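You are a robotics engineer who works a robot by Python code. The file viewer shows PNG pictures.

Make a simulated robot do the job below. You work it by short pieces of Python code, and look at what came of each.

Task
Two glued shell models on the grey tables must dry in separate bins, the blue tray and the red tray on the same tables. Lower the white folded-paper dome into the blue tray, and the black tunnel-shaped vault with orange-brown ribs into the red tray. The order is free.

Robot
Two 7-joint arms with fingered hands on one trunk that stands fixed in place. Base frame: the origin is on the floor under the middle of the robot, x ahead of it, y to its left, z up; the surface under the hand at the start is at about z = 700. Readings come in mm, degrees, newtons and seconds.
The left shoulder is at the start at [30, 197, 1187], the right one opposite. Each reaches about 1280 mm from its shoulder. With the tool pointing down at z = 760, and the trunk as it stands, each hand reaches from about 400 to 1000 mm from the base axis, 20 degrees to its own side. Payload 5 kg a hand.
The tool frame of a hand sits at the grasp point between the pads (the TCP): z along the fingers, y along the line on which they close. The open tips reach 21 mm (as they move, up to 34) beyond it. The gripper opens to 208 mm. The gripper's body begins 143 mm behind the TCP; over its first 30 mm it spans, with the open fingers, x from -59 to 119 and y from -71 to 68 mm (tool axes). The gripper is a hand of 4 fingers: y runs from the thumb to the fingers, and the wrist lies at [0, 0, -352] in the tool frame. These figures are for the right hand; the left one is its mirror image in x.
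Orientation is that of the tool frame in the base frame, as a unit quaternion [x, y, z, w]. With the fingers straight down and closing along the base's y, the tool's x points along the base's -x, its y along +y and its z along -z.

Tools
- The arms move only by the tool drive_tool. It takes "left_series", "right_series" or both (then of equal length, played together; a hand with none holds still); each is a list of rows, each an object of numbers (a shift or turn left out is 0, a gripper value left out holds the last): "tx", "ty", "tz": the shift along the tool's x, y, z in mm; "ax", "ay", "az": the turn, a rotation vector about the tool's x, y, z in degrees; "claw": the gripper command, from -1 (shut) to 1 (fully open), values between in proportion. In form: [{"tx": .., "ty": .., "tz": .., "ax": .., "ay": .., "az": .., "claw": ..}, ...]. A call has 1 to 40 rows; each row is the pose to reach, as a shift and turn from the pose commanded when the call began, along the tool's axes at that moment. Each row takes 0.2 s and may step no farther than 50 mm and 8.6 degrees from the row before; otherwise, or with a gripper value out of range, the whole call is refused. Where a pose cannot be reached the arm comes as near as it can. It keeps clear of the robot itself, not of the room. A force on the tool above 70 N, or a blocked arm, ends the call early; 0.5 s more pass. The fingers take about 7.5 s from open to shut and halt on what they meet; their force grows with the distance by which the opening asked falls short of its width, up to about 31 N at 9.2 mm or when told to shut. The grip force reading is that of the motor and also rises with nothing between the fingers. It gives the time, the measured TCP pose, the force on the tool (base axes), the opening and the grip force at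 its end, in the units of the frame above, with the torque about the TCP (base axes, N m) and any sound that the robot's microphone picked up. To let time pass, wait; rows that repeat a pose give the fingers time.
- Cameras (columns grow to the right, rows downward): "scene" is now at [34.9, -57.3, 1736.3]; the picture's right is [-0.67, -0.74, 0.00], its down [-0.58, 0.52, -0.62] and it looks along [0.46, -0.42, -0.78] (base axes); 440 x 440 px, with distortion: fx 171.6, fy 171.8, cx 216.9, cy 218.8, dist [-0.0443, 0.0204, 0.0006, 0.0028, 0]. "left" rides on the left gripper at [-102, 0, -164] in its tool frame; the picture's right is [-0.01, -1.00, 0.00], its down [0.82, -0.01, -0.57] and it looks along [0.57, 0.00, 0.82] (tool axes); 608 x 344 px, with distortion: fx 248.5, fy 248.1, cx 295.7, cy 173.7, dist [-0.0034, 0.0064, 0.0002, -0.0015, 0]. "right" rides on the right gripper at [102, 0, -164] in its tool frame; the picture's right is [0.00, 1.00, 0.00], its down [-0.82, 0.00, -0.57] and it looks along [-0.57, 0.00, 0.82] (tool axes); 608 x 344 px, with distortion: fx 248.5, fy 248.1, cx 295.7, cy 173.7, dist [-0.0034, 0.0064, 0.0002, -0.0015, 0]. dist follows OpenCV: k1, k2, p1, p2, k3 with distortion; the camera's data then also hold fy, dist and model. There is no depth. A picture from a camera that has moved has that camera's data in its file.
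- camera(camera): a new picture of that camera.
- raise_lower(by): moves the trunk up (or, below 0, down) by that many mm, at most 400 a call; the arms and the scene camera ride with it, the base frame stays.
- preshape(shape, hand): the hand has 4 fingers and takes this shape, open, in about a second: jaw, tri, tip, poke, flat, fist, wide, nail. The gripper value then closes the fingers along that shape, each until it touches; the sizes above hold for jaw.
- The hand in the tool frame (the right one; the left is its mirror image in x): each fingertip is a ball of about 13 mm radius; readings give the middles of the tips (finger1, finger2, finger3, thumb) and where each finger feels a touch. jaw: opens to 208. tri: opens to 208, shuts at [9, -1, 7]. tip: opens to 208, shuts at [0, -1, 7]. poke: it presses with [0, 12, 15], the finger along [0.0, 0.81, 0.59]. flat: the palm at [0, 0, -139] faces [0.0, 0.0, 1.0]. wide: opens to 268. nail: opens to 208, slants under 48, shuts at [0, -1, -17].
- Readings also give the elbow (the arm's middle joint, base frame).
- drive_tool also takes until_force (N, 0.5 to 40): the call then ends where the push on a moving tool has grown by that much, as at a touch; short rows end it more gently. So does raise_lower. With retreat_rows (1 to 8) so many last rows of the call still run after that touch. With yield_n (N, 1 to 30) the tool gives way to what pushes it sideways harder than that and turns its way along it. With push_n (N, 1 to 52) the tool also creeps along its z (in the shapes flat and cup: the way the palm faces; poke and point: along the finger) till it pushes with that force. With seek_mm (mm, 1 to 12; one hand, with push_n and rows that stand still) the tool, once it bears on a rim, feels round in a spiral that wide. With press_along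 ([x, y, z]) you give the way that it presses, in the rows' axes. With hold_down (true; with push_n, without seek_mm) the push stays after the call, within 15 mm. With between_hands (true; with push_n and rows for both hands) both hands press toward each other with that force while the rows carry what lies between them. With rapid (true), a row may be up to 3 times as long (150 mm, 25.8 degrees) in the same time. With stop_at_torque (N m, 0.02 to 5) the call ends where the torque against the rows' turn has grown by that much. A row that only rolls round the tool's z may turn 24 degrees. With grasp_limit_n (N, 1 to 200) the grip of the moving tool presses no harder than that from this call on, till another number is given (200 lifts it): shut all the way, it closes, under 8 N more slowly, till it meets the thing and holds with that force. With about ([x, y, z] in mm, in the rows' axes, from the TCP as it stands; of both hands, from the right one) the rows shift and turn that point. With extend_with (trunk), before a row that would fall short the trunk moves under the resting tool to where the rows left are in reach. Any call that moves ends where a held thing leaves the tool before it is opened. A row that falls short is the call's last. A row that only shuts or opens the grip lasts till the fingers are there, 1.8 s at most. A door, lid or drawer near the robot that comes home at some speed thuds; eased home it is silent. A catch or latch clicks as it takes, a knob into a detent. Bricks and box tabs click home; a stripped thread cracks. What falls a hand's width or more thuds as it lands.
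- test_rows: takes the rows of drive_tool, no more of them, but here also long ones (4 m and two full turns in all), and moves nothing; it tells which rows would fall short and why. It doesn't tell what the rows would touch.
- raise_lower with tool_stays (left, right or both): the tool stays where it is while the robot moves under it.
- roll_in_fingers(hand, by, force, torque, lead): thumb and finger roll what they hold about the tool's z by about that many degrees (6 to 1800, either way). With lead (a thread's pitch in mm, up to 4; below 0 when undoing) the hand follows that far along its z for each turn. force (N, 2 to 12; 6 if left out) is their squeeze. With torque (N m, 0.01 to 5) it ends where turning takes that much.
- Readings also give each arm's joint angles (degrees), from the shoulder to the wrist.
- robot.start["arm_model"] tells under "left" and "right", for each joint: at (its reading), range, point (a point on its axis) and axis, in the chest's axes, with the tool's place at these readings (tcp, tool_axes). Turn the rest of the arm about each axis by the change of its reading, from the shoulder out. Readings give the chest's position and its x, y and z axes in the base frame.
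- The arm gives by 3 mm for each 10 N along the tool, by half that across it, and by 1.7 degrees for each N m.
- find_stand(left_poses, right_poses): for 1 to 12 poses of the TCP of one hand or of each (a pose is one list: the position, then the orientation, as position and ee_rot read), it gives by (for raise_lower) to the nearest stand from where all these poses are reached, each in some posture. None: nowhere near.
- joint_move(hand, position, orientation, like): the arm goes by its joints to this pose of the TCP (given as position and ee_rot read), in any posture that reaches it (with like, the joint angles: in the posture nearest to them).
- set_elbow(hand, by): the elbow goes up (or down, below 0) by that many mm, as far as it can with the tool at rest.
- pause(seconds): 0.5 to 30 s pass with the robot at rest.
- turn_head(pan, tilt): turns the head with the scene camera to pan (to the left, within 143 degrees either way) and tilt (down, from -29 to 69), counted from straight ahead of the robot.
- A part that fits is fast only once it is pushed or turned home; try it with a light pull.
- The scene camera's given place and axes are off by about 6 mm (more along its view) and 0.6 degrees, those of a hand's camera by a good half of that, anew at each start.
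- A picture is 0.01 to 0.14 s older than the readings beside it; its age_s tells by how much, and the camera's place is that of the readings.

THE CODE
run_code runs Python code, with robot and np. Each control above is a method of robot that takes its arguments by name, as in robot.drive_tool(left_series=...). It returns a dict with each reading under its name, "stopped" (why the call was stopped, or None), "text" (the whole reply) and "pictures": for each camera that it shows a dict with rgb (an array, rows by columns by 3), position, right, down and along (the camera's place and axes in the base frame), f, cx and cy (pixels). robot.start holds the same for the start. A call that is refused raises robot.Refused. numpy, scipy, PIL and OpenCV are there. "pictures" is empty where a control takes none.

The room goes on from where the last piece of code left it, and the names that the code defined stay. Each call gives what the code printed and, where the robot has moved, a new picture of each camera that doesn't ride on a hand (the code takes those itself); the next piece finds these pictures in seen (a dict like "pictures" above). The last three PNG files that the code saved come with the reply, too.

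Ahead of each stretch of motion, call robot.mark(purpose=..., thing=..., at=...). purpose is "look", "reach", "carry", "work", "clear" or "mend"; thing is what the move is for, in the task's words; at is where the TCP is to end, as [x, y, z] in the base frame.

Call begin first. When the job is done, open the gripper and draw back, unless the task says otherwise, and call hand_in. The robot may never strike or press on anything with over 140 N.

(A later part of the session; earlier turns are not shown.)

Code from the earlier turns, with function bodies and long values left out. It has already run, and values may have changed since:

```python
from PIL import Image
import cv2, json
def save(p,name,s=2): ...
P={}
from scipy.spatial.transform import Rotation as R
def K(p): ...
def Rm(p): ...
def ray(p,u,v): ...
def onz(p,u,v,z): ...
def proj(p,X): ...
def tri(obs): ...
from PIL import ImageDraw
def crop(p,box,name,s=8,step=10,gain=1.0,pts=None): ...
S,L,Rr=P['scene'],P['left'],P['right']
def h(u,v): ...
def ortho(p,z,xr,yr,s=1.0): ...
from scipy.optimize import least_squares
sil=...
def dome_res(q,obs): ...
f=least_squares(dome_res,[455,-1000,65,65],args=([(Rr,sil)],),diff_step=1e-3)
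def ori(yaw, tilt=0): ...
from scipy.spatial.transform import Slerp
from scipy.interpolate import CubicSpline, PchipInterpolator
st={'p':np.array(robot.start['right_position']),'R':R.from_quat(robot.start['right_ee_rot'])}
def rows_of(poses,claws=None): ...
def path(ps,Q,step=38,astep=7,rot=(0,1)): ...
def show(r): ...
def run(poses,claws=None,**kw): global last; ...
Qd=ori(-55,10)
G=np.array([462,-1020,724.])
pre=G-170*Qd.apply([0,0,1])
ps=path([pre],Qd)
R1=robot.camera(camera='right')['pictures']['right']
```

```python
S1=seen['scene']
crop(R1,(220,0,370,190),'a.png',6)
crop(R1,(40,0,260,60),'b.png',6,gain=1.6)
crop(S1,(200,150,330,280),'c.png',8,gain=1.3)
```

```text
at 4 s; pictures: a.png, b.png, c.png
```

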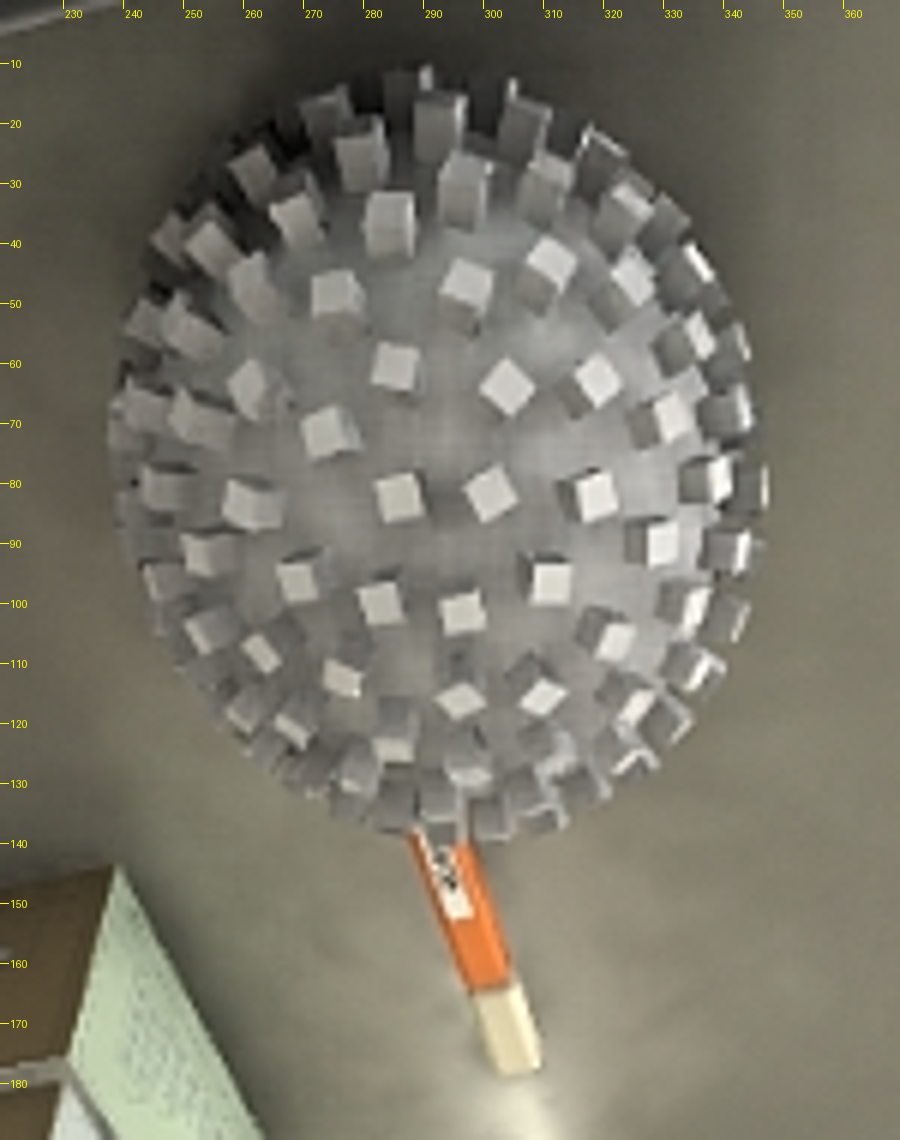

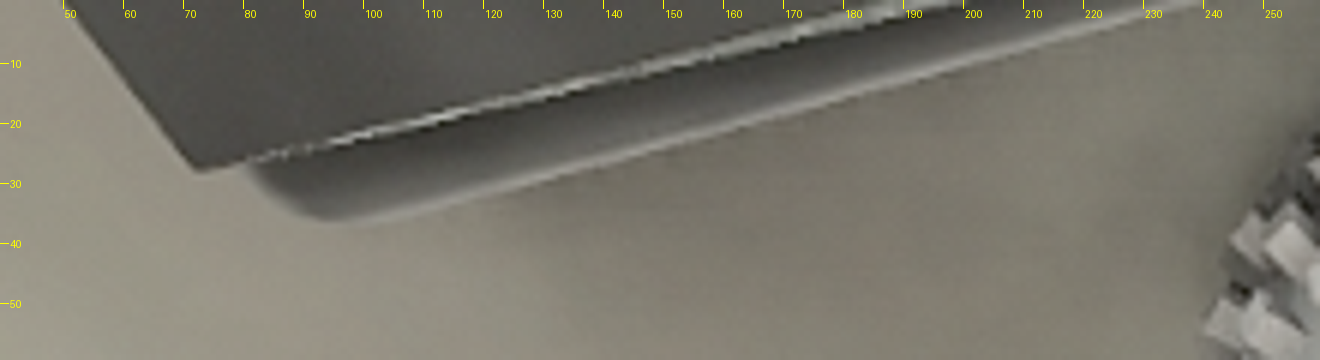

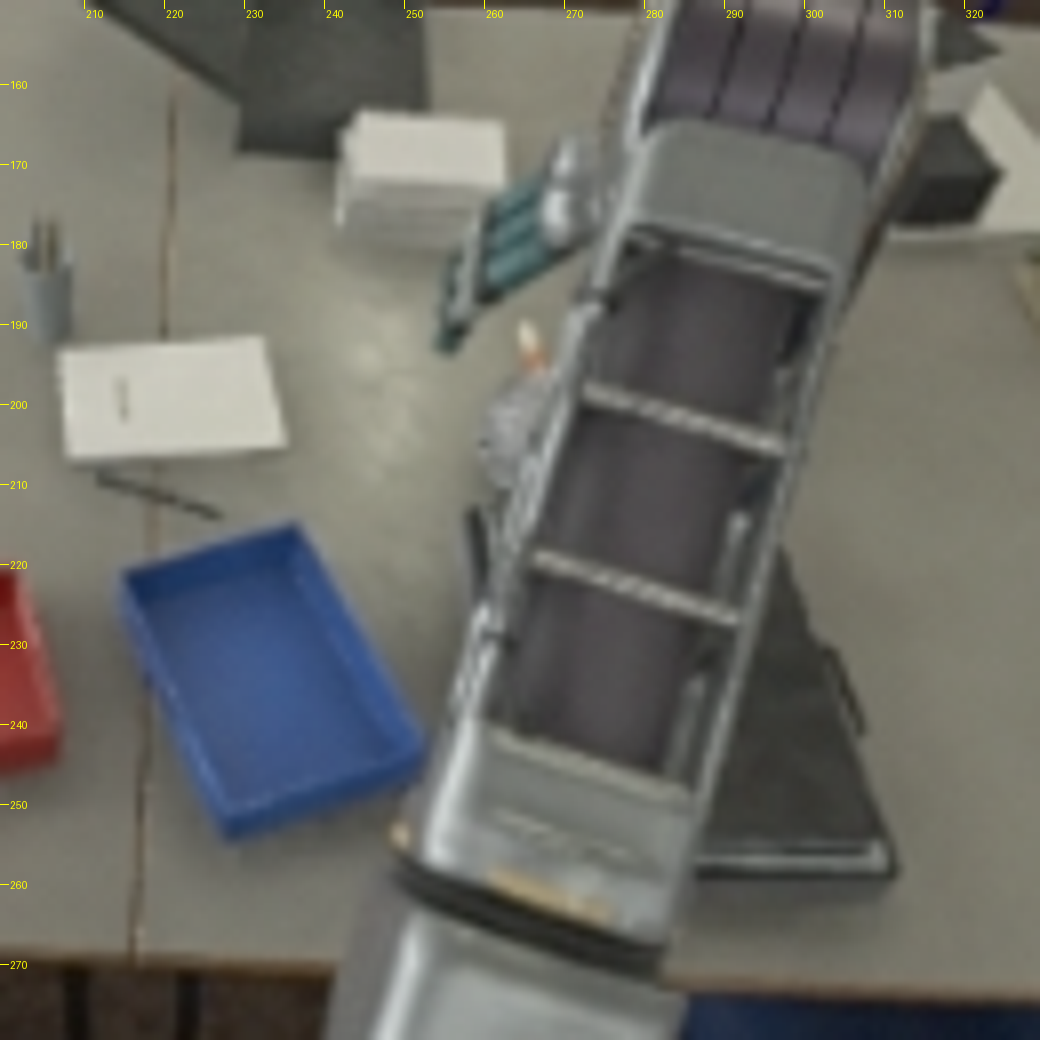

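```python
sil1=[(290,10.5),(305,12.5),(318,20),(331,32),(338,44),(344,57),(347.5,80),(344,102),(340,112),(334,121),(321,132),(304,140),(284,138),(275,135),(261,125),(250,112),(240,92),(237.5,72),(240.5,53),(245,38),(258,26),(271,15)]
f=least_squares(dome_res,[460,-1020,70,70],args=([(Rr,sil),(R1,sil1)],),diff_step=1e-3);print(f.x,f.fun)
f1=least_squares(dome_res,[460,-1020,70,70],args=([(R1,sil1)],),diff_step=1e-3);print(f1.x,f1.fun)
print('marker joint',tri([(Rr,52.5,150),(R1,301,164.5)]))
print('white model corner',tri([(Rr,42,202),(R1,*h(650,428))]))
print('book corner',tri([(Rr,*h(441,365)),(R1,*h(1004,79))]))
# device edge
n0=np.cross(ray(Rr,36,20),ray(Rr,140,91))
for uv in [(72,28),(150,11.3),(198,0)]:
    d=ray(R1,*uv);o=R1['position'];t=n0@(Rr['position']-o)/(n0@d);print('edge',o+t*d)
for uv in [(95,36),(238,0)]: print('base',onz(R1,*uv,700),onz(R1,*uv,730))
print('bldg',onz(R1,*h(478,289),700),onz(R1,*h(345,315),700))
print('blue',tri([(S1,214.7,221),(Rr,*h(697,361))]),tri([(S1,236.5,215),(Rr,*h(514,301))]),tri([(S1,228,251.5),(Rr,*h(882,70))]))
for uv in [(697,361),(514,301),(882,70)]: print(onz(Rr,*h(*uv),762))
for uv in [(214.7,221),(236.5,215),(228,251.5),(253,242)]: print(onz(S1,*uv,762))
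for uv in [(686,329),(530,278),(840,66)]: print('floor',onz(Rr,*h(*uv),703))
ortho(R1,705,(280,640),(-1220,-840),2.5).save('a.png')
ortho(Rr,762,(280,680),(-780,-400),2.5).save('b.png')
```

```text
[  453.1 -1008.5    73.3    98. ] [-3.3 -3.1 -3.9 -3.8 -4.  -4.6 -4.  -2.6  0.3  1.9  2.8  3.5  5.1  4.1
  2.5 -1.3 -6.2 -6.5 -4.3  5.1  3.8  0.6 -2.  -4.  -3.4 -2.3 -0.6  0.5
  1.2  1.7  3.4  1.9  1.8  0.9  0.9  2.3  2.8  3.1  5.1  3.1  5.4]
[  447.8 -1005.9    71.6   117.1] [ 1.5  0.9 -1.3 -2.4 -3.1 -1.5  0.3  1.5  2.   2.   1.   1.2 -1.2 -1.3
 -2.  -1.6  0.2  0.7  0.5  1.8 -0.9  1.4]
marker joint (array([  571.5, -1155.4,   678.9]), [np.float64(2.855988251300867), np.float64(2.855988251300928)])
white model corner (array([  708. , -1249.6,   685.4]), [np.float64(1.6469801945766436), np.float64(1.646980194576802)])
book corner (array([ 643.5, -821.4,  696.2]), [np.float64(2.4616511038733657), np.float64(2.4616511038731264)])
edge [  250.6 -1044.7   801.9]
edge [ 299.  -997.4  795.6]
edge [ 328.3 -967.9  792.7]
base [  222.7 -1107.5   700. ] [  235.6 -1087.8   730. ]
base [ 349.9 -972.9  700. ] [ 351.6 -965.3  730. ]
bldg [  441. -1161.   700.] [  356.  -1256.2   700. ]
blue (array([ 606.9, -559.4,  751.8]), [np.float64(4.278758913087135), np.float64(4.278758913087068)]) (array([ 549.1, -729. ,  735.7]), [np.float64(3.3980285296383186), np.float64(3.3980285296385353)]) (array([ 366.5, -461.4,  750.5]), [np.float64(5.254766531989949), np.float64(5.254766531989913)])
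[ 594.1 -562.   762. ]
[ 530.4 -723.7  762. ]
[ 360.3 -469.2  762. ]
[ 605.8 -556.1  762. ]
[ 539.3 -712.8  762. ]
[ 367.9 -455.9  762. ]
[ 306.9 -625.9  762. ]
floor [ 597.1 -562.5  703. ]
floor [ 538.7 -716.8  703. ]
floor [ 363.3 -471.2  703. ]
at 4 s; pictures: a.png, b.png
```

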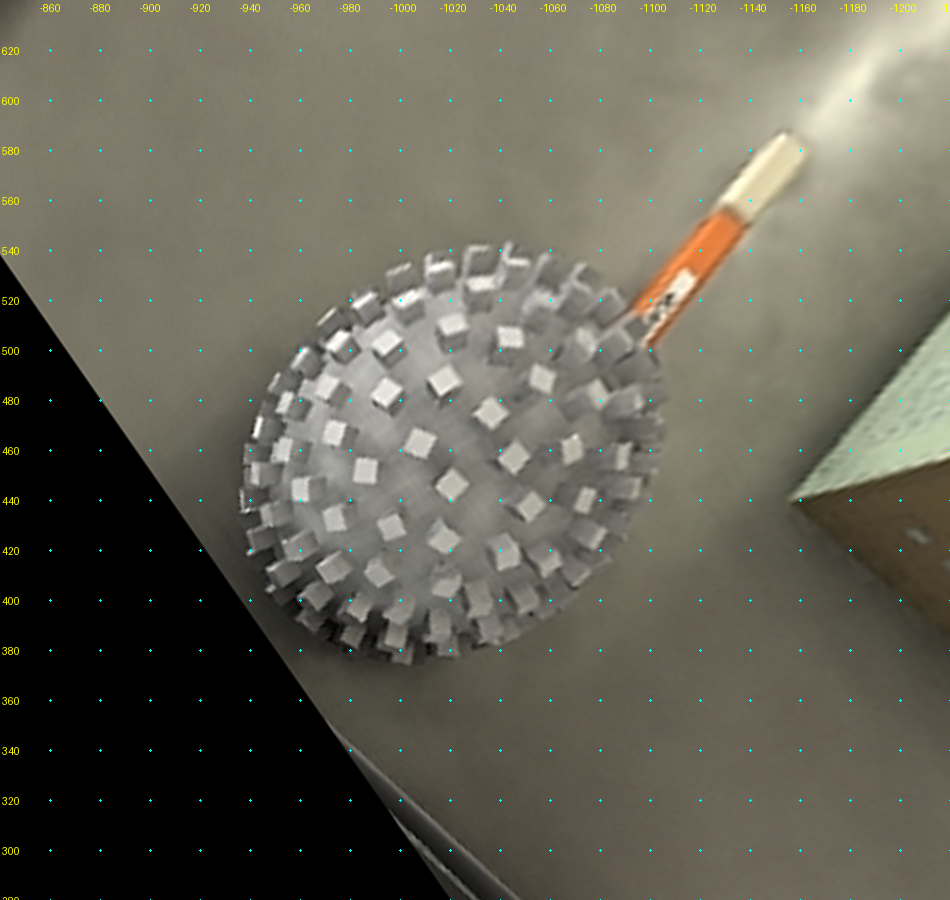

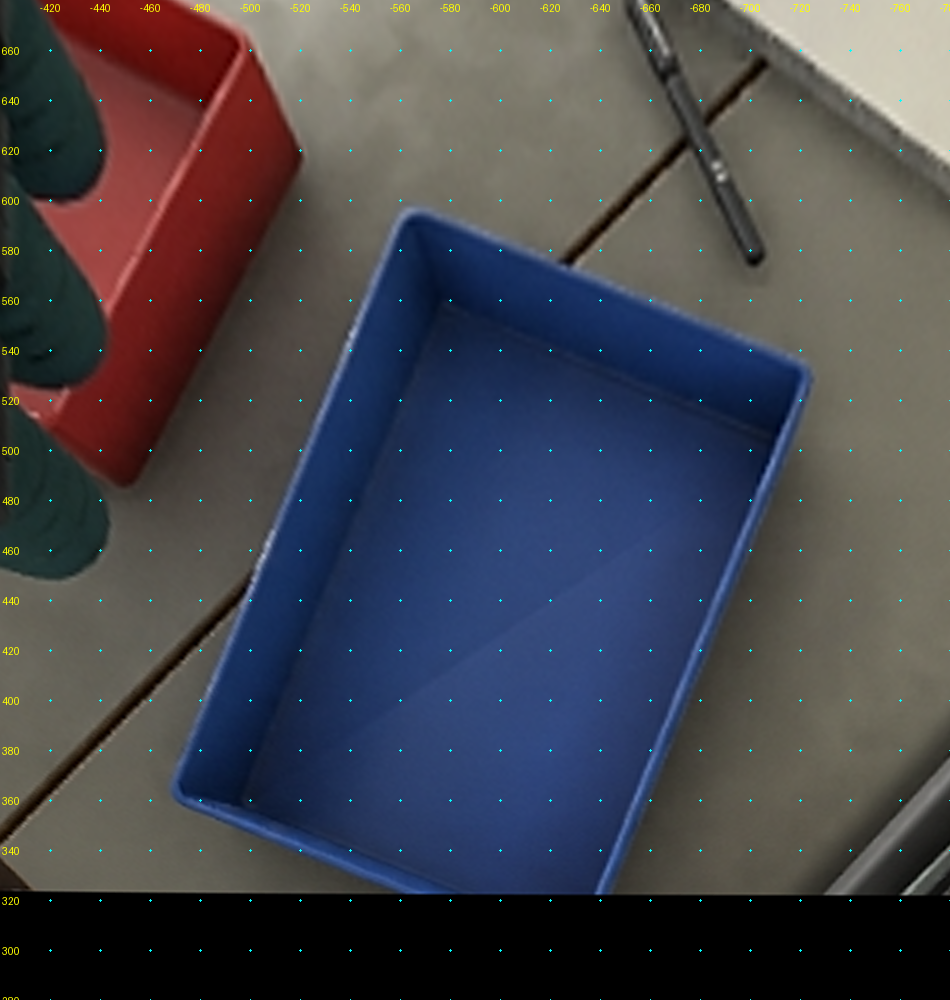

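```python
c0=np.array([(428,340),(517,340),(318,322),(338,396),(427,412),(526,419),(601,458),(660,418),(497,488),(357,470),(427,524),(570,535),(655,511),(707,477),(286,508),(344,565),(431,602),(510,586),(612,590),(685,570),(734,536),(543,645),(628,646),(691,625),(458,664),(376,654),(302,603),(236,440),(244,371),(219,517)])/6+[-.5,19.5]
c1=np.array([(390,212),(467,283),(551,262),(335,291),(395,366),(507,387),(598,377),(323,431),(398,497),(490,493),(597,494),(673,415),(660,543),(552,582),(462,613),(380,603),(296,581),(246,503),(245,385),(615,641),(543,697),(460,701),(342,679),(260,652),(634,281),(720,479),(203,555),(693,607),(292,212)])/6+[219.5,-.5]
for i,a in enumerate(c0):
    for j,b in enumerate(c1):
        X,e=tri([(Rr,*a),(R1,*b)])
        n=np.cross(ray(Rr,*a),ray(R1,*b)); sg=n@(R1['position']-Rr['position'])/np.linalg.norm(n)
        rr=np.linalg.norm((X-[460,-1022,690]))
        if abs(sg)<7 and 65<rr<100: print(i,j,X,round(sg,1),round(rr))
a=ortho(Rr,765,(340,560),(-1120,-900),3);b=ortho(R1,765,(340,560),(-1120,-900),3)
Image.fromarray(np.hstack([np.array(a),np.array(b)])).save('a.png')
```

```text
3 23 [  451.9 -1103.8   651.6] -2.0 91
7 2 [ 440.  -956.8  721.4] 0.6 75
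9 8 [ 432.2 -991.   777.6] -6.8 97
10 9 [ 445.1 -980.9  778.1] -6.5 98
11 14 [  500.8 -1068.5   633.4] -6.2 84
13 24 [ 455.3 -949.8  722.9] 0.3 79
14 15 [  440.  -1008.9   781.1] -7.0 94
15 14 [  453.3 -1001.1   782.9] -6.9 95
16 13 [ 463.8 -987.5  780.7] -6.4 97
17 10 [ 461.9 -971.   775.5] -6.3 100
19 11 [ 479.4 -964.8  725.5] -2.4 70
20 10 [  508.7 -1019.2   625.8] 2.8 81
21 12 [ 478.7 -972.8  772.6] -6.6 98
21 27 [ 488.8 -981.   765.7] 6.2 91
22 19 [  525.1 -1033.5   673.9] -3.0 68
22 25 [ 483.6 -959.7  762.7] -6.4 99
23 25 [ 495.8 -969.2  726.7] -1.7 74
24 19 [ 481.8 -991.4  778.4] -5.6 96
25 20 [  477.7 -1008.5   780.1] -6.6 93
26 21 [  463.9 -1017.8   781.6] -6.0 92
27 16 [  425.7 -1016.3   776.2] -6.9 93
29 22 [  443.2 -1028.2   778.7] -6.6 90
at 4 s; pictures: a.png
```

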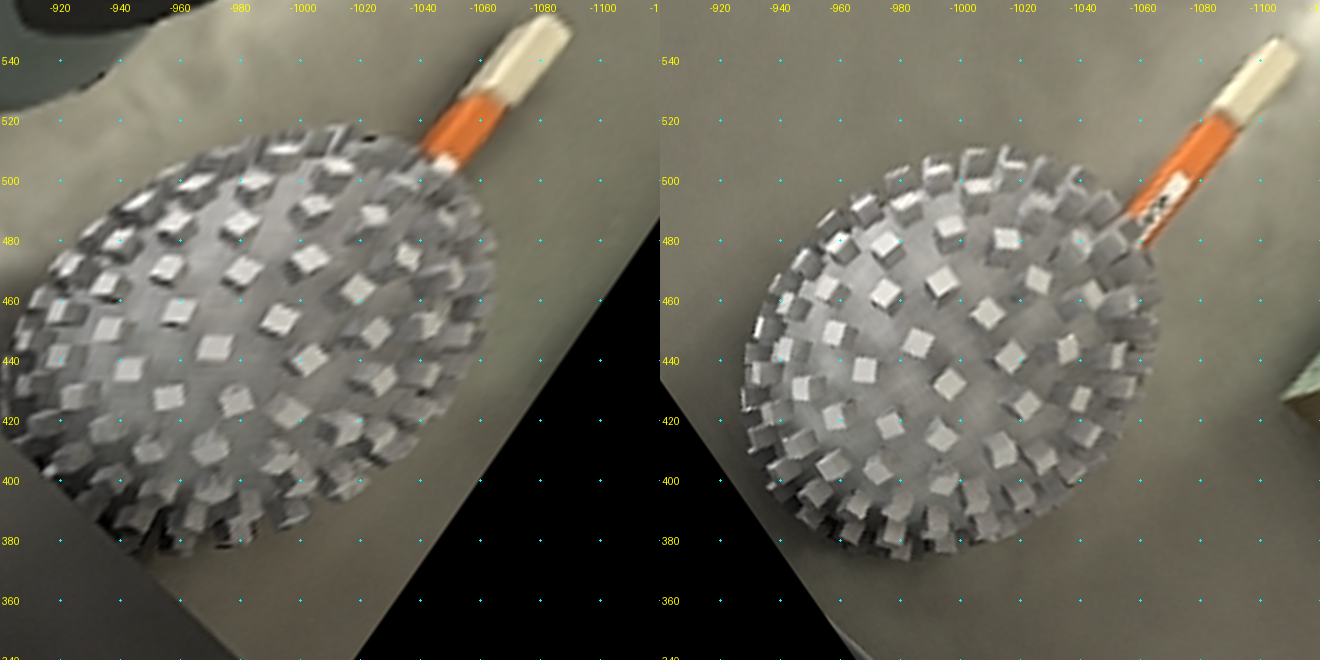

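```python
rr=robot.camera(camera='right');R1b=rr['pictures']['right']
print({k:np.round(v,4).tolist() for k,v in R1.items() if k in('position','right','along','age_s')})
print({k:np.round(v,4).tolist() for k,v in R1b.items() if k in('position','right','along','age_s')})
g=lambda p:cv2.cvtColor(p['rgb'],cv2.COLOR_RGB2GRAY).astype('f4')
print(cv2.phaseCorrelate(g(R1)[0:190,220:370],g(R1b)[0:190,220:370]))
crop(Rr,(180,160,320,270),'a.png',8)
crop(R1b,(470,0,608,170),'b.png',6)
crop(R1b,(310,190,430,300),'c.png',8)
```

```text
{'position': [368.3, -886.7, 1037.0], 'right': [0.8203, 0.572, 0.0015], 'along': [0.4061, -0.5807, -0.7056], 'age_s': 0.025}
{'position': [368.3, -886.7, 1037.0], 'right': [0.8203, 0.572, 0.0015], 'along': [0.4061, -0.5807, -0.7056], 'age_s': 0.025}
((0.00037880554545211, -0.0032564902154206266), 0.9974308920403322)
at 4 s; pictures: a.png, b.png, c.png
```

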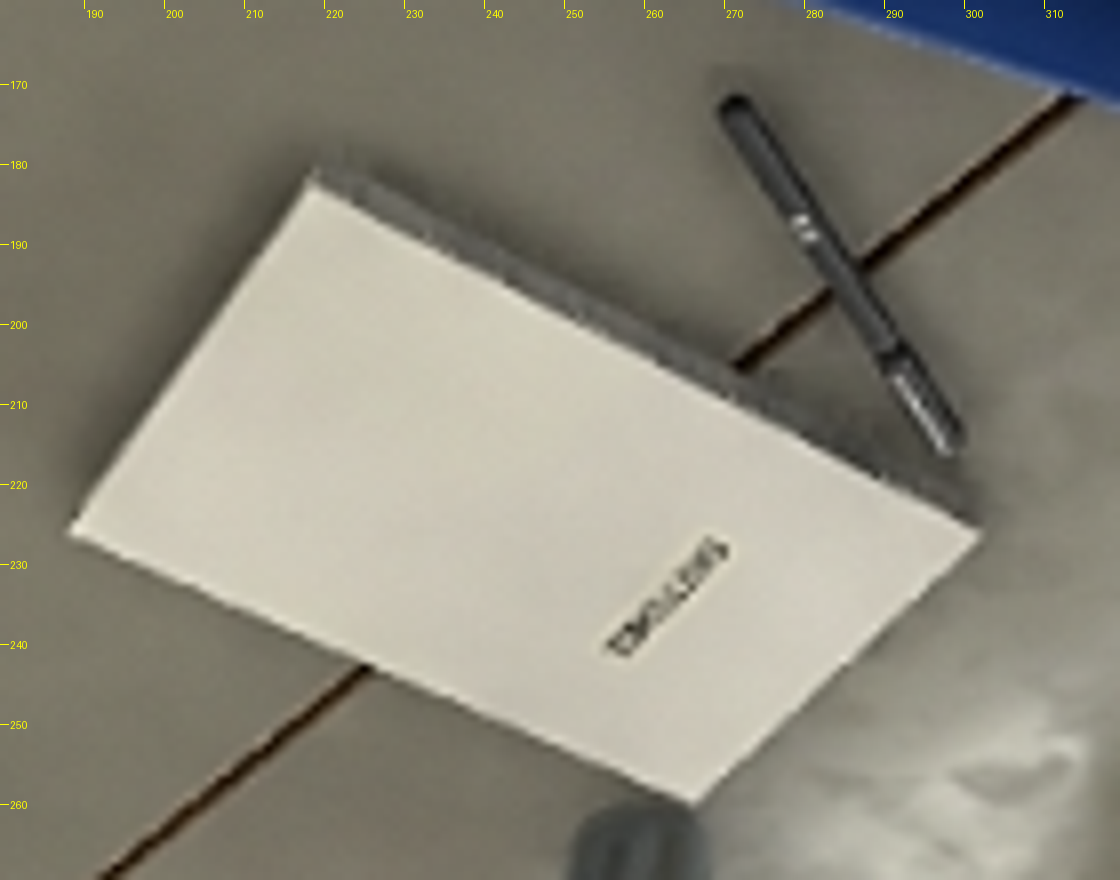

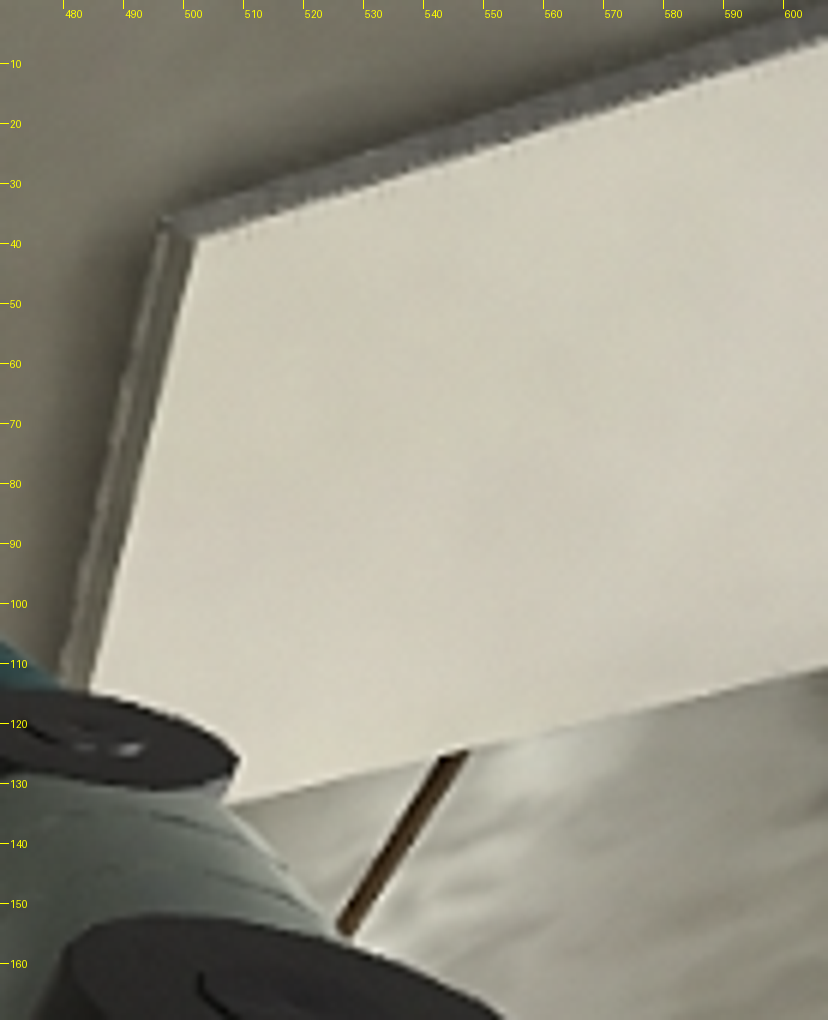

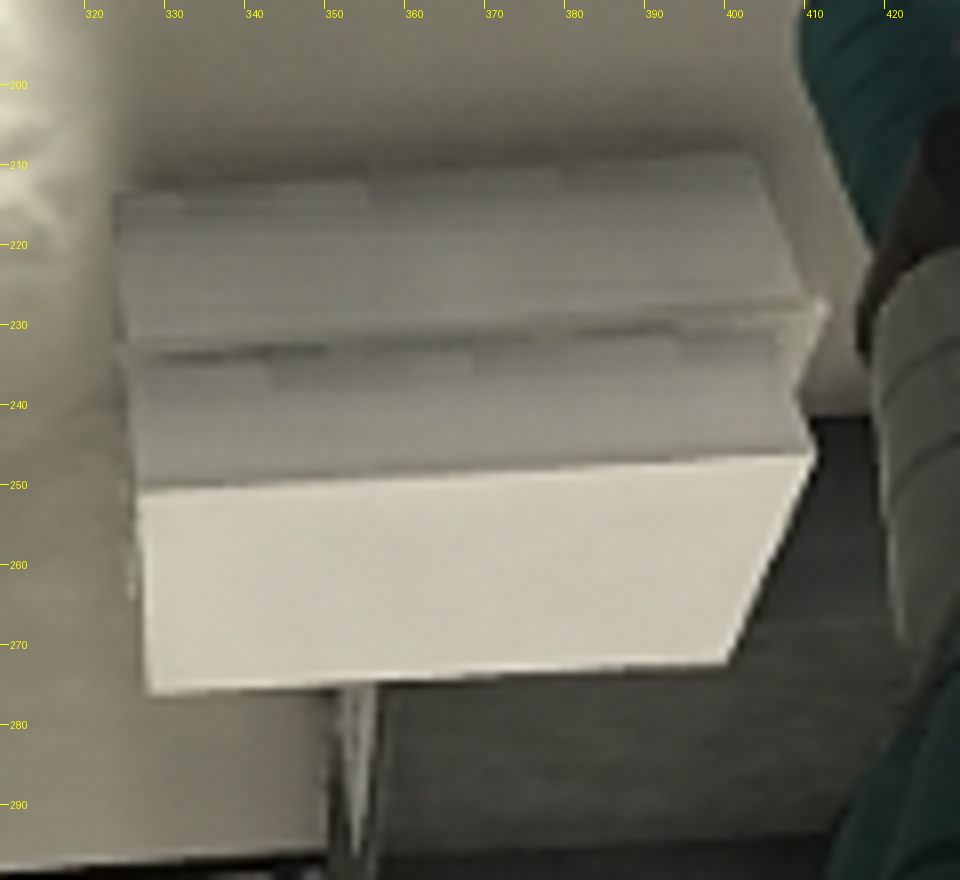

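```python
for p,c in ((S,'scene'),(S1,'scene'),(L,'left'),(Rr,'right'),(R1,'right')): p['cam']=c
CAM=['scene','left','right']
def corr(p,x=None):
    x=cal if x is None else x
    d=x[6*CAM.index(p['cam']):][:6]; q=dict(p); M=Rm(p)
    U,_,Vt=np.linalg.svd(M);M=U@Vt
    q['position']=p['position']+M@d[:3]; M=M@R.from_rotvec(d[3:],degrees=True).as_matrix()
    q['right'],q['down'],q['along']=M.T; return q
tracks={}
for i,j in [(9,8),(10,9),(14,15),(15,14),(16,13),(17,10),(21,12),(22,25),(24,19),(25,20),(26,21),(27,16),(29,22),(8,5),(11,6),(4,4),(3,7),(5,1),(6,2),(18,11),(28,17)]:
    tracks[f'd{i}']=[(Rr,*c0[i]),(R1,*c1[j])]
tracks['book1']=[(Rr,218.3,182.2),(R1,502.3,39.3),(S1,235.5,205)]
tracks['book2']=[(Rr,302.3,226.2),(S1,207.8,206.6)]
tracks['book3']=[(Rr,266.2,260),(S1,206.7,193.2)]
tracks['book4']=[(Rr,188,226),(S1,232.3,191.5)]
tracks['T_wm0']=[(Rr,42,201.7),(R1,323.6,213.5)]
tracks['wm1']=[(Rr,1,233.7),(R1,326.6,251),(S1,243.5,171.3)]
tracks['wm2']=[(Rr,68,292),(R1,400.3,272.2)]
tracks['wm1']=tracks['wm1'][:2]
tracks['wm2'].append((S1,244,163.4))
tracks['mk']=[(Rr,52.5,150),(R1,301,164.5)]
tracks['mk2']=[(Rr,46.5,163.3),(R1,306,178.3),(S1,264.8,189.3)]
tracks['T_seam']=[(S1,216.2,268.5),(L,*h(836,424)),(Rr,*h(1009,37))]
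tracks['blue1']=[(S1,214.5,221),(Rr,*h(697,361)),(L,*h(1165,278))]
tracks['blue2']=[(S1,236.5,215),(Rr,*h(514,301))]
tracks['blue3']=[(S1,228,251.5),(Rr,*h(882,70))]
tracks['blue4']=[(S,252.7,242),(L,*h(1053,486))]
tracks['redA']=[(S,166,227.3),(L,*h(945,43))]
tracks['redB']=[(S,201.7,220.3),(L,*h(1145,205)),(Rr,*h(752,417))]
tracks['redC']=[(S,207.7,241),(L,*h(985,340))]
tracks['redD']=[(S,168.5,248.7),(L,*h(782,240))]
tracks['board1']=[(S,156,257),(L,*h(685,187))]
tracks['board2']=[(S,167.7,205.3),(Rr,*h(763,564))]
tracks['dark1']=[(S,151.5,249),(L,*h(702,128))]
def BA():
    global cal,PT,zt
    names=list(tracks); X0=np.array([tri(tracks[n])[0] for n in names])
    sig=np.r_[4,4,8,.4,.4,.4,[2.5]*3,[.25]*3,[2.5]*3,[.25]*3]
    pics={id(p):p for n in names for p,_,_ in tracks[n]}
    idx={k:[(i,u,v) for i,n in enumerate(names) for p,u,v in tracks[n] if id(p)==k] for k in pics}
    def res(x):
        o=[x[:18]/sig,[(x[18]-700)/15]];X=x[19:].reshape(-1,3)
        for k,p in pics.items():
            a=np.array(idx[k]); o.append(((proj(corr(p,x),X[a[:,0].astype(int)])-a[:,1:])/0.6).ravel())
        o.append([(X[i,2]-x[18])/1.5 for i,n in enumerate(names) if n.startswith('T_')])
        return np.concatenate(o)
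    f=least_squares(res,np.r_[np.zeros(18),700,X0.ravel()],loss='soft_l1',x_scale='jac')
    cal=f.x[:18];zt=f.x[18];PT=dict(zip(names,f.x[19:].reshape(-1,3)))
    C=np.linalg.inv(f.jac.T@f.jac)
    print(np.round(cal.reshape(3,6),2).tolist(),'zt',zt,np.sqrt(C[18,18]),'rms',np.sqrt(np.mean(f.fun**2)))
BA()
for n in PT: print(n,PT[n])
tips=R.from_quat(last['right_ee_rot']).apply(last['right_fingertips'])+last['right_position']
u=np.random.randn(1500,3);u/=np.linalg.norm(u,axis=1)[:,None]
from scipy.spatial import ConvexHull
def tipsil(p,tips):
    o=[]
    for t in tips:
        uv=proj(p,t+13*u);o+=list(uv[ConvexHull(uv).vertices])
    return o
crop(R1,(100,80,500,240),'a.png',3,step=20,pts=tipsil(R1,tips));crop(R1,(100,80,500,240),'b.png',3,step=20,pts=tipsil(corr(R1),tips))
```

```text
[[1.7, 1.69, -1.21, -0.33, 0.43, 0.1], [0.59, -0.72, -0.73, 0.04, 0.19, -0.09], [3.49, -4.21, -2.41, 0.1, 0.03, 0.21]] zt 696.7361405141027 4.384788147184793 rms 0.4135340033362235
d9 [ 428.2 -983.2  780.1]
d10 [ 440.7 -972.9  781.4]
d14 [  435.6 -1000.4   784.2]
d15 [ 448.4 -992.3  786.7]
d16 [ 458.7 -978.7  785. ]
d17 [ 457.  -962.9  779.4]
d21 [ 473.3 -964.4  777.1]
d22 [ 478.2 -951.6  767.1]
d24 [ 476.  -982.   783.7]
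d25 [ 471.8 -998.7  785.3]
d26 [  458.4 -1007.9   786.5]
d27 [  421.8 -1008.3   778.4]
d29 [  438.6 -1019.    782.2]
d8 [ 434.3 -958.5  774.2]
d11 [ 446.9 -948.9  771.6]
d4 [ 416.9 -967.   772.4]
d3 [ 412.3 -982.5  775.2]
d5 [ 420.7 -950.9  765.5]
d6 [ 431.4 -941.1  760.9]
d18 [ 462.4 -947.   769.5]
d28 [  407.8 -1003.    772.6]
book1 [ 630.6 -817.5  709.1]
book2 [ 765.1 -639.8  708.1]
book3 [ 891.9 -736.   710. ]
book4 [ 753.1 -909.5  715.6]
T_wm0 [  690.1 -1229.    696.7]
wm1 [  696.1 -1238.    784.6]
wm2 [  904.4 -1215.9   786.8]
mk [  560.2 -1137.2   691.3]
mk2 [  583.8 -1153.4   702.4]
T_seam [ 341.6 -344.4  696.7]
blue1 [ 591.6 -557.6  758.3]
blue2 [ 531.5 -722.   749. ]
blue3 [ 356.3 -460.2  753.1]
blue4 [ 290.5 -618.8  756. ]
redA [ 779.9 -268.4  762.5]
redB [ 661.4 -493.8  758.1]
redC [ 515.9 -426.8  752.8]
redD [ 626.4 -187.3  757.5]
board1 [ 659.3 -102.3  711.1]
board2 [ 996.2 -406.2  712.2]
dark1 [ 715.6 -106.8  733.2]
at 4 s; pictures: a.png, b.png
```

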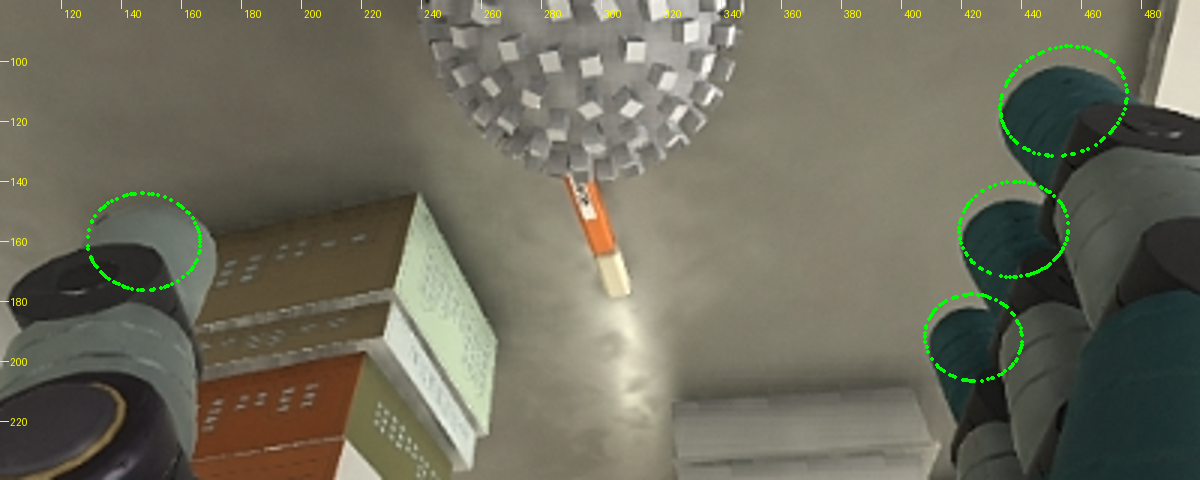

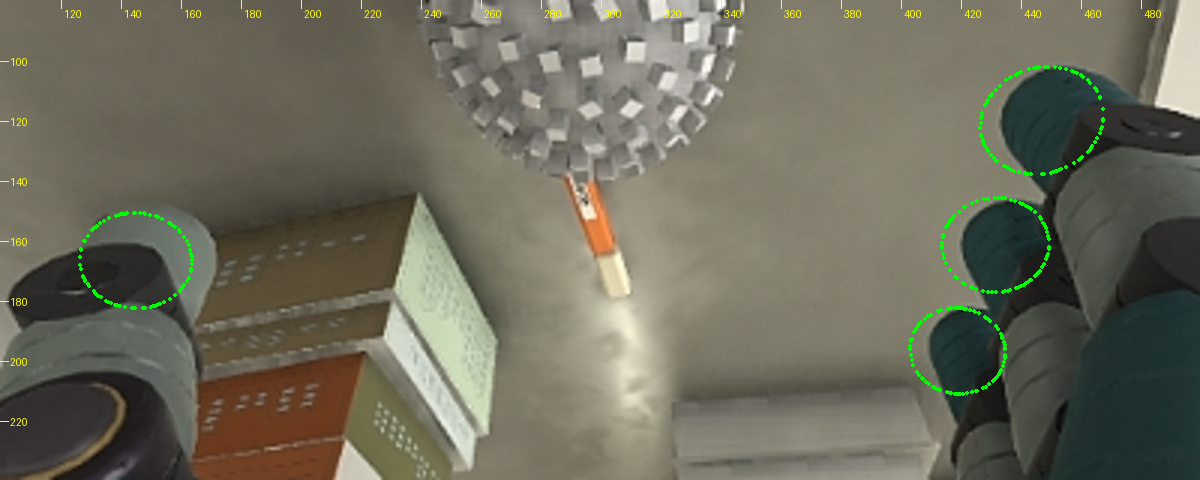

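```python
tipobs=(R1,tips.copy(),proj(corr(R1),tips)+[7,-0.5])
def BA(verbose=True):
    global cal,PT,zt
    names=list(tracks); X0=np.array([tri(tracks[n])[0] for n in names])
    sig=np.r_[4,4,8,.4,.4,.4,[2.5]*3,[.3]*3,[2.5]*3,[.3]*3]
    pics={id(p):p for n in names for p,_,_ in tracks[n]}
    idx={k:[(i,u,v) for i,n in enumerate(names) for p,u,v in tracks[n] if id(p)==k] for k in pics}
    def res(x):
        o=[x[:18]/sig,[(x[18]-ZP[0])/ZP[1]]];X=x[19:].reshape(-1,3)
        for k,p in pics.items():
            a=np.array(idx[k]); w=np.array([2.0 if names[int(i)][0]=='d' and names[int(i)][1].isdigit() else 0.7 for i in a[:,0]])
            o.append(((proj(corr(p,x),X[a[:,0].astype(int)])-a[:,1:])/w[:,None]).ravel())
        o.append([(X[i,2]-x[18])/1.5 for i,n in enumerate(names) if n.startswith('T_')])
        o.append(((proj(corr(tipobs[0],x),tipobs[1])-tipobs[2])/1.5).ravel())
        return np.concatenate(o)
    f=least_squares(res,np.r_[np.zeros(18),700,X0.ravel()],loss='soft_l1',x_scale='jac')
    cal=f.x[:18];zt=f.x[18];PT=dict(zip(names,f.x[19:].reshape(-1,3)))
    C=np.linalg.inv(f.jac.T@f.jac)
    print(np.round(cal.reshape(3,6),2).tolist(),'zt',zt,np.sqrt(C[18,18]),'rms',np.sqrt(np.mean(f.fun**2)))
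ZP=(700,15)
BA()
for n in PT:
    if n[0]!='d' or n in('d15','dark1'): print(n,PT[n])
DP=np.array([PT[n] for n in PT if n[0]=='d' and n[1].isdigit()])
def domepts(q):
    cx,cy,a,b,an,hh,z0=q
    T,Ph=np.meshgrid(np.linspace(0,np.pi/2,20),np.linspace(0,2*np.pi,90))
    X=np.c_[a*(np.cos(T)*np.cos(Ph)).ravel(),b*(np.cos(T)*np.sin(Ph)).ravel(),hh*np.sin(T).ravel()]
    return R.from_euler('z',an,degrees=True).apply(X)+[cx,cy,z0]
def dres(q):
    out=[];X=domepts(q)
    for p,s in [(corr(Rr),sil),(corr(R1),sil1)]:
        eq=ConvexHull(proj(p,X)).equations; out+=list((np.array(s)@eq[:,:2].T+eq[:,2]).max(1))
    l=R.from_euler('z',-q[4],degrees=True).apply(DP-[q[0],q[1],q[6]])/[q[2],q[3],q[5]]
    out+=list((np.linalg.norm(l,axis=1)-1)*50); out.append((q[6]-zt)/10)
    return np.array(out)
fd=least_squares(dres,[450,-1005,80,68,-60,85,700],diff_step=1e-3);print(fd.x,fd.fun)
```

```text
[[1.42, 0.88, -1.24, -0.31, 0.59, 0.26], [1.36, -1.0, -0.75, 0.13, 0.38, -0.09], [-1.04, -3.63, -1.75, 0.31, -0.1, 0.57]] zt 696.3237825263736 3.3350033447447363 rms 0.40389196365040647
d15 [ 444.3 -994.   788.2]
book1 [ 625.8 -821.3  712. ]
book2 [ 766.8 -646.4  704. ]
book3 [ 894.6 -744.   704.6]
book4 [ 754.7 -918.4  709.6]
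T_wm0 [  683.6 -1231.7   696.4]
wm1 [  689.6 -1240.6   784. ]
wm2 [  897.7 -1220.4   785.6]
mk [  553.6 -1137.2   693.9]
mk2 [  577.1 -1153.8   704.5]
T_seam [ 342.8 -347.7  696.2]
blue1 [ 592.2 -563.1  756.7]
blue2 [ 531.6 -727.6  745.7]
blue3 [ 357.1 -463.2  751. ]
blue4 [ 291.  -623.5  755.3]
redA [ 781.1 -272.   760.2]
redB [ 662.3 -499.3  756. ]
redC [ 516.4 -430.9  751.5]
redD [ 627.1 -190.1  756.3]
board1 [ 660.2 -104.8  710.2]
board2 [1000.7 -413.   707.6]
dark1 [ 716.5 -109.2  732.1]
[  445.6 -1002.     79.7    68.2   -47.8    62.5   726.2] [ 0.5  0.2 -0.4  0.2  0.6  0.3 -0.  -0.4  0.9  0.9  0.8  0.2  0.8 -0.2
 -1.  -2.7 -2.3 -0.2  1.6  0.5  0.7 -0.5 -0.7 -1.4 -0.5 -0.   0.2  0.4
  0.2 -0.7  0.1 -1.1 -0.8 -0.9 -0.5  1.   1.1  0.5  1.7 -1.6  0.2 -2.1
 -0.8 -1.3 -0.1  1.   1.2  2.2  3.   2.5  0.7 -0.1 -2.  -1.3 -0.9  1.2
 -1.5 -1.2 -0.9 -0.3  2.6 -1.5  3. ]
at 4 s; pictures: none, as the robot has not moved
```

```python
def run(poses,claws=None,**kw):
    global last
    r=robot.drive_tool(right_series=rows_of(poses,claws),**kw); last=r
    if r['stopped'] is None and np.linalg.norm(np.array(r['right_position'])-poses[-1][0])<4:
        st['p']=np.array(poses[-1][0]);st['R']=poses[-1][1]
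    else:
        st['p']=np.array(r['right_position']);st['R']=R.from_quat(r['right_ee_rot'])
    print('\n'.join(l for l in r['text'].split('\n') if not l.startswith(('left_','chest axes','head')))); return r
def pic(c='right'):
    p=robot.camera(camera=c)['pictures'][c];p['cam']=c;return p
def tipsw(r=None):
    r=r or last
    return R.from_quat(r['right_ee_rot']).apply(r['right_fingertips'])+r['right_position']
Qd=ori(-73,10); zd=Qd.apply([0,0,1])
G=np.array([446,-1002,724.])-18*zd
ps=path([G-75*zd,G],Qd,step=25,rot=(0,.55))
t=robot.test_rows(right_series=rows_of(ps+[(G-[0,0,12],Qd)]));print(G,len(ps),t['text'])
if 'every row' in t['text']:
    robot.mark(purpose='reach',thing='white folded-paper dome',at=G.tolist())
    r=run(ps,claws=list(np.linspace(1,.73,len(ps)+1)[1:]))
    print(tipsw())
    R2=pic();save(R2,'r.png')
```

```text
[ 445.1 -999.   741.7] 8 every row is in reach
right fingertips at the last pose, as now bent (base frame): [[546.0, -932.0, 718.0], [556.0, -967.0, 725.0], [567.0, -1002.0, 731.0], [331.0, -1035.0, 727.0]]
clock: 6.2
right_position: [444.9, -998.9, 745.9]
right_ee_rot: [0.593, 0.801, -0.049, 0.073]
right_wrist_force: [-0.5, 0.4, 0.0]
right_torque: [0.0, -0.01, 0.01]
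right_width: 177.9
right_gripper_force: 0.0
right_shape: jaw
right_fingertips: [[36.7, 102.5, 7.2], [0.0, 103.2, 7.6], [-36.8, 103.2, 7.9], [0.6, -105.4, 6.0]]
right_joint angles: [54.1, 50.6, -15.7, 59.4, 2.0, 42.7, -79.9]
right_elbow: [253.2, -597.7, 1329.8]
right joints allow a turn about the tool's z of: [280.0, -110.0]
trunk travel left (down, up): [-40.0, 450.0]
chest position: [3.1, -3.9, 1185.5]
[[  532.8  -935.5   733.2]
 [  544.   -970.    739.3]
 [  554.6 -1004.7   745.4]
 [  344.3 -1030.2   739. ]]
at 6 s; pictures: scene, r.png
```

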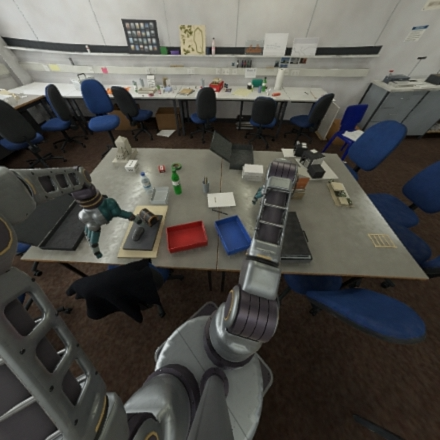

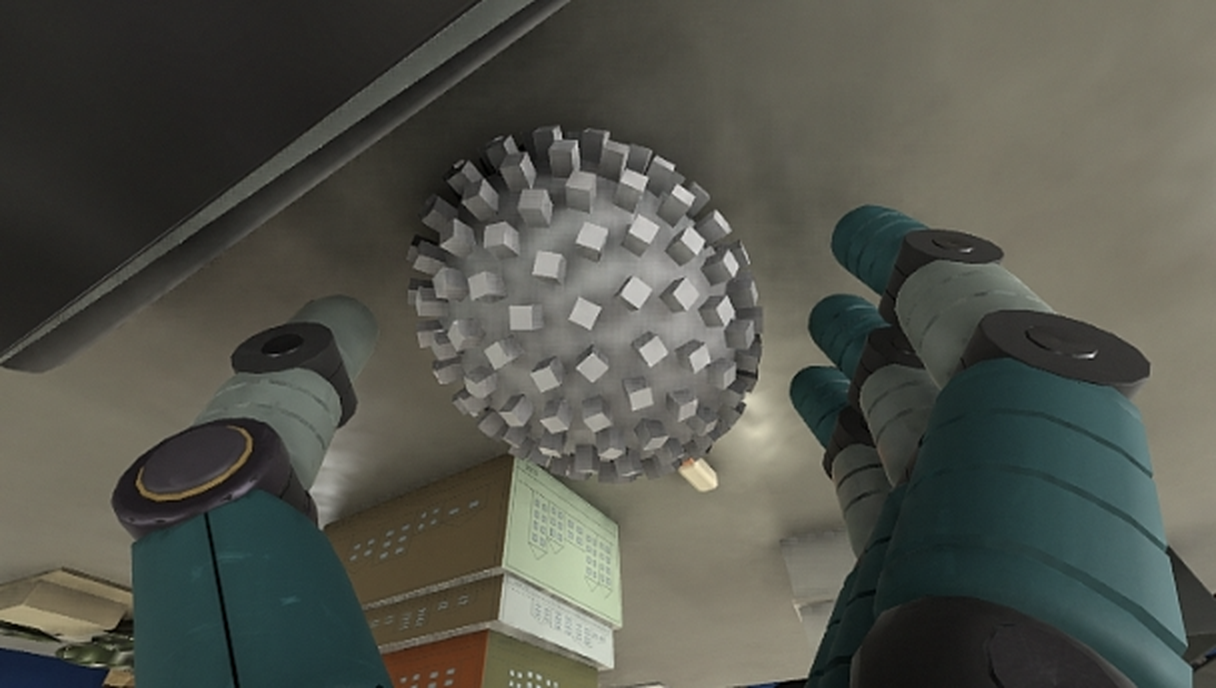

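```python
tracks['T_bld']=[(R1,238.8,143.7),(R2,*h(515,455))]
tracks['mk2'].append((R2,*h(710,491)))
tracks['T_wm0'].append((R2,*h(779,541)))
tracks['bld2']=[(R1,*h(461,354)),(R2,*h(504,567))]
tracks['bld3']=[(R1,*h(442,396)),(R2,*h(491,631))]
BA();print(PT['T_bld'],PT['mk2'],PT['d15'],tri([(corr(p),u,v) for p,u,v in tracks['T_bld']]))
uv=proj(corr(R2),domepts(fd.x));crop(R2,(160,40,440,270),'a.png',4,step=20,pts=uv[ConvexHull(uv).vertices])
```

```text
[[1.58, 0.39, 0.34, -0.25, 0.67, 0.29], [3.11, -0.29, -0.12, -0.0, 0.56, -0.05], [-0.91, -4.35, -2.26, 0.15, -0.23, 0.67]] zt 702.1175905830918 2.949127569254045 rms 0.5122873926451118
[  435.6 -1153.8   702.8] [  570.4 -1144.6   715.9] [ 443.1 -993.2  790.4] (array([  434.1, -1147. ,   708.3]), [np.float64(1.268675379002762), np.float64(1.2686753790026557)])
at 6 s; pictures: a.png
```

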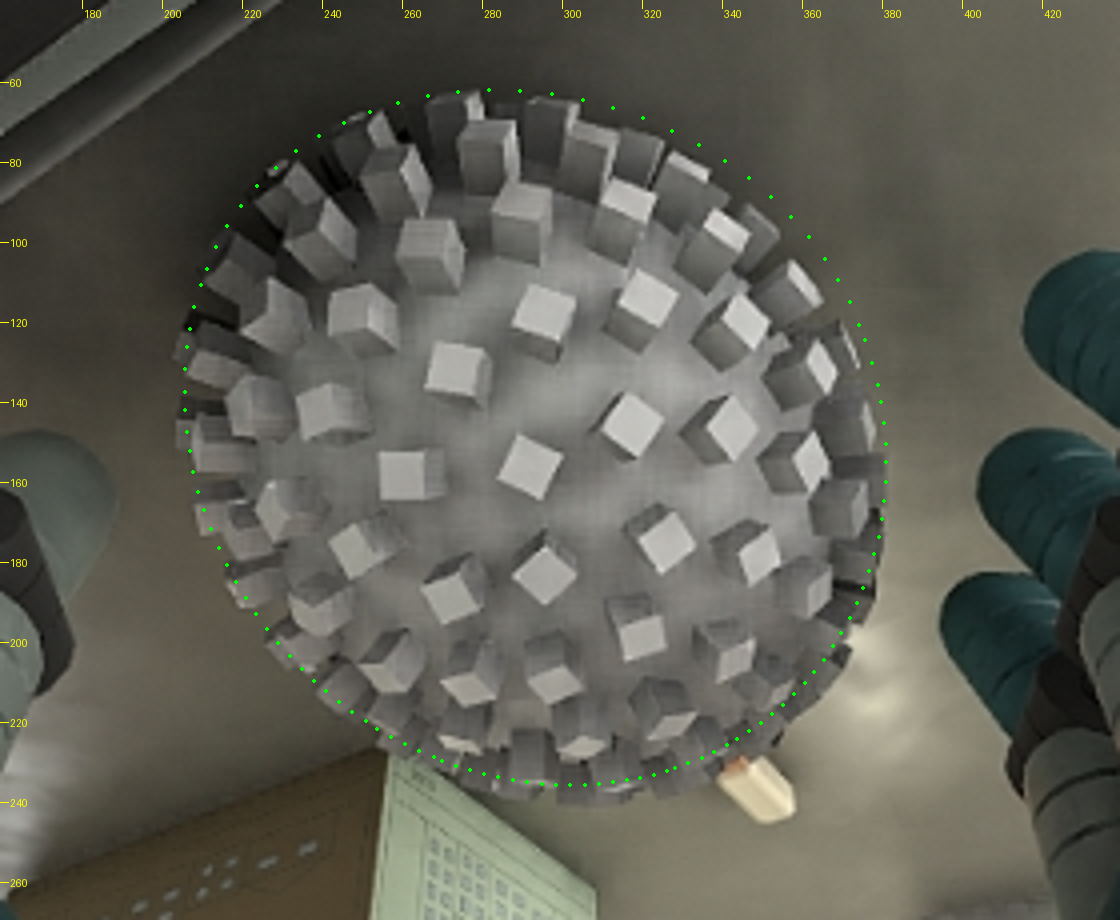

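```python
st['p']=G.copy();st['R']=Qd
def run(poses,claws=None,**kw):
    global last
    r=robot.drive_tool(right_series=rows_of(poses,claws),**kw); last=r
    if r['stopped'] is None:
        st['p']=np.array(poses[-1][0]);st['R']=poses[-1][1]
    else:
        st['p']=np.array(r['right_position']);st['R']=R.from_quat(r['right_ee_rot'])
    print('cmd',np.array(poses[-1][0]),'stopped',r['stopped'])
    print('\n'.join(l for l in r['text'].split('\n') if not l.startswith(('left_','chest axes','head')))); return r
G2=G+[0,0,-14]
robot.mark(purpose='reach',thing='white folded-paper dome',at=G2.tolist())
r=run([(G+[0,0,-8],Qd),(G2,Qd),(G2,Qd),(G2,Qd)],claws=[.7,.65,-1,-1],grasp_limit_n=8)
print(tipsw())
R3=pic();save(R3,'r.png')
```

```text
cmd [ 445.1 -999.   727.7] stopped None
clock: 11.4
right_position: [445.4, -999.6, 731.0]
right_ee_rot: [0.593, 0.801, -0.049, 0.073]
right_wrist_force: [-0.1, -0.7, 0.1]
right_mean force: [-0.15, 0.12, 0.01]
right_torque: [0.02, 0.02, 0.0]
right_width: 82.9
right_gripper_force: 7.9
right_shape: jaw
right_fingertips: [[37.1, 45.1, 8.6], [-0.1, 54.3, 7.9], [-37.5, 44.2, 8.3], [0.0, -62.2, 4.4]]
right_touch: [[33.6, 43.4, -7.5], -, [-33.0, 44.4, -8.3], [-1.1, -49.2, -2.3]]
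right_joint angles: [54.4, 51.8, -15.5, 59.0, 2.0, 42.0, -79.8]
right_elbow: [253.3, -600.1, 1322.3]
right joints allow a turn about the tool's z of: [280.0, -110.0]
trunk travel left (down, up): [-40.0, 450.0]
chest position: [3.1, -4.0, 1185.5]
[[  478.4  -952.9   716.4]
 [  497.8  -985.1   723.7]
 [  498.9 -1023.4   729.7]
 [  386.2 -1018.5   726.2]]
at 11 s; pictures: scene, r.png
```

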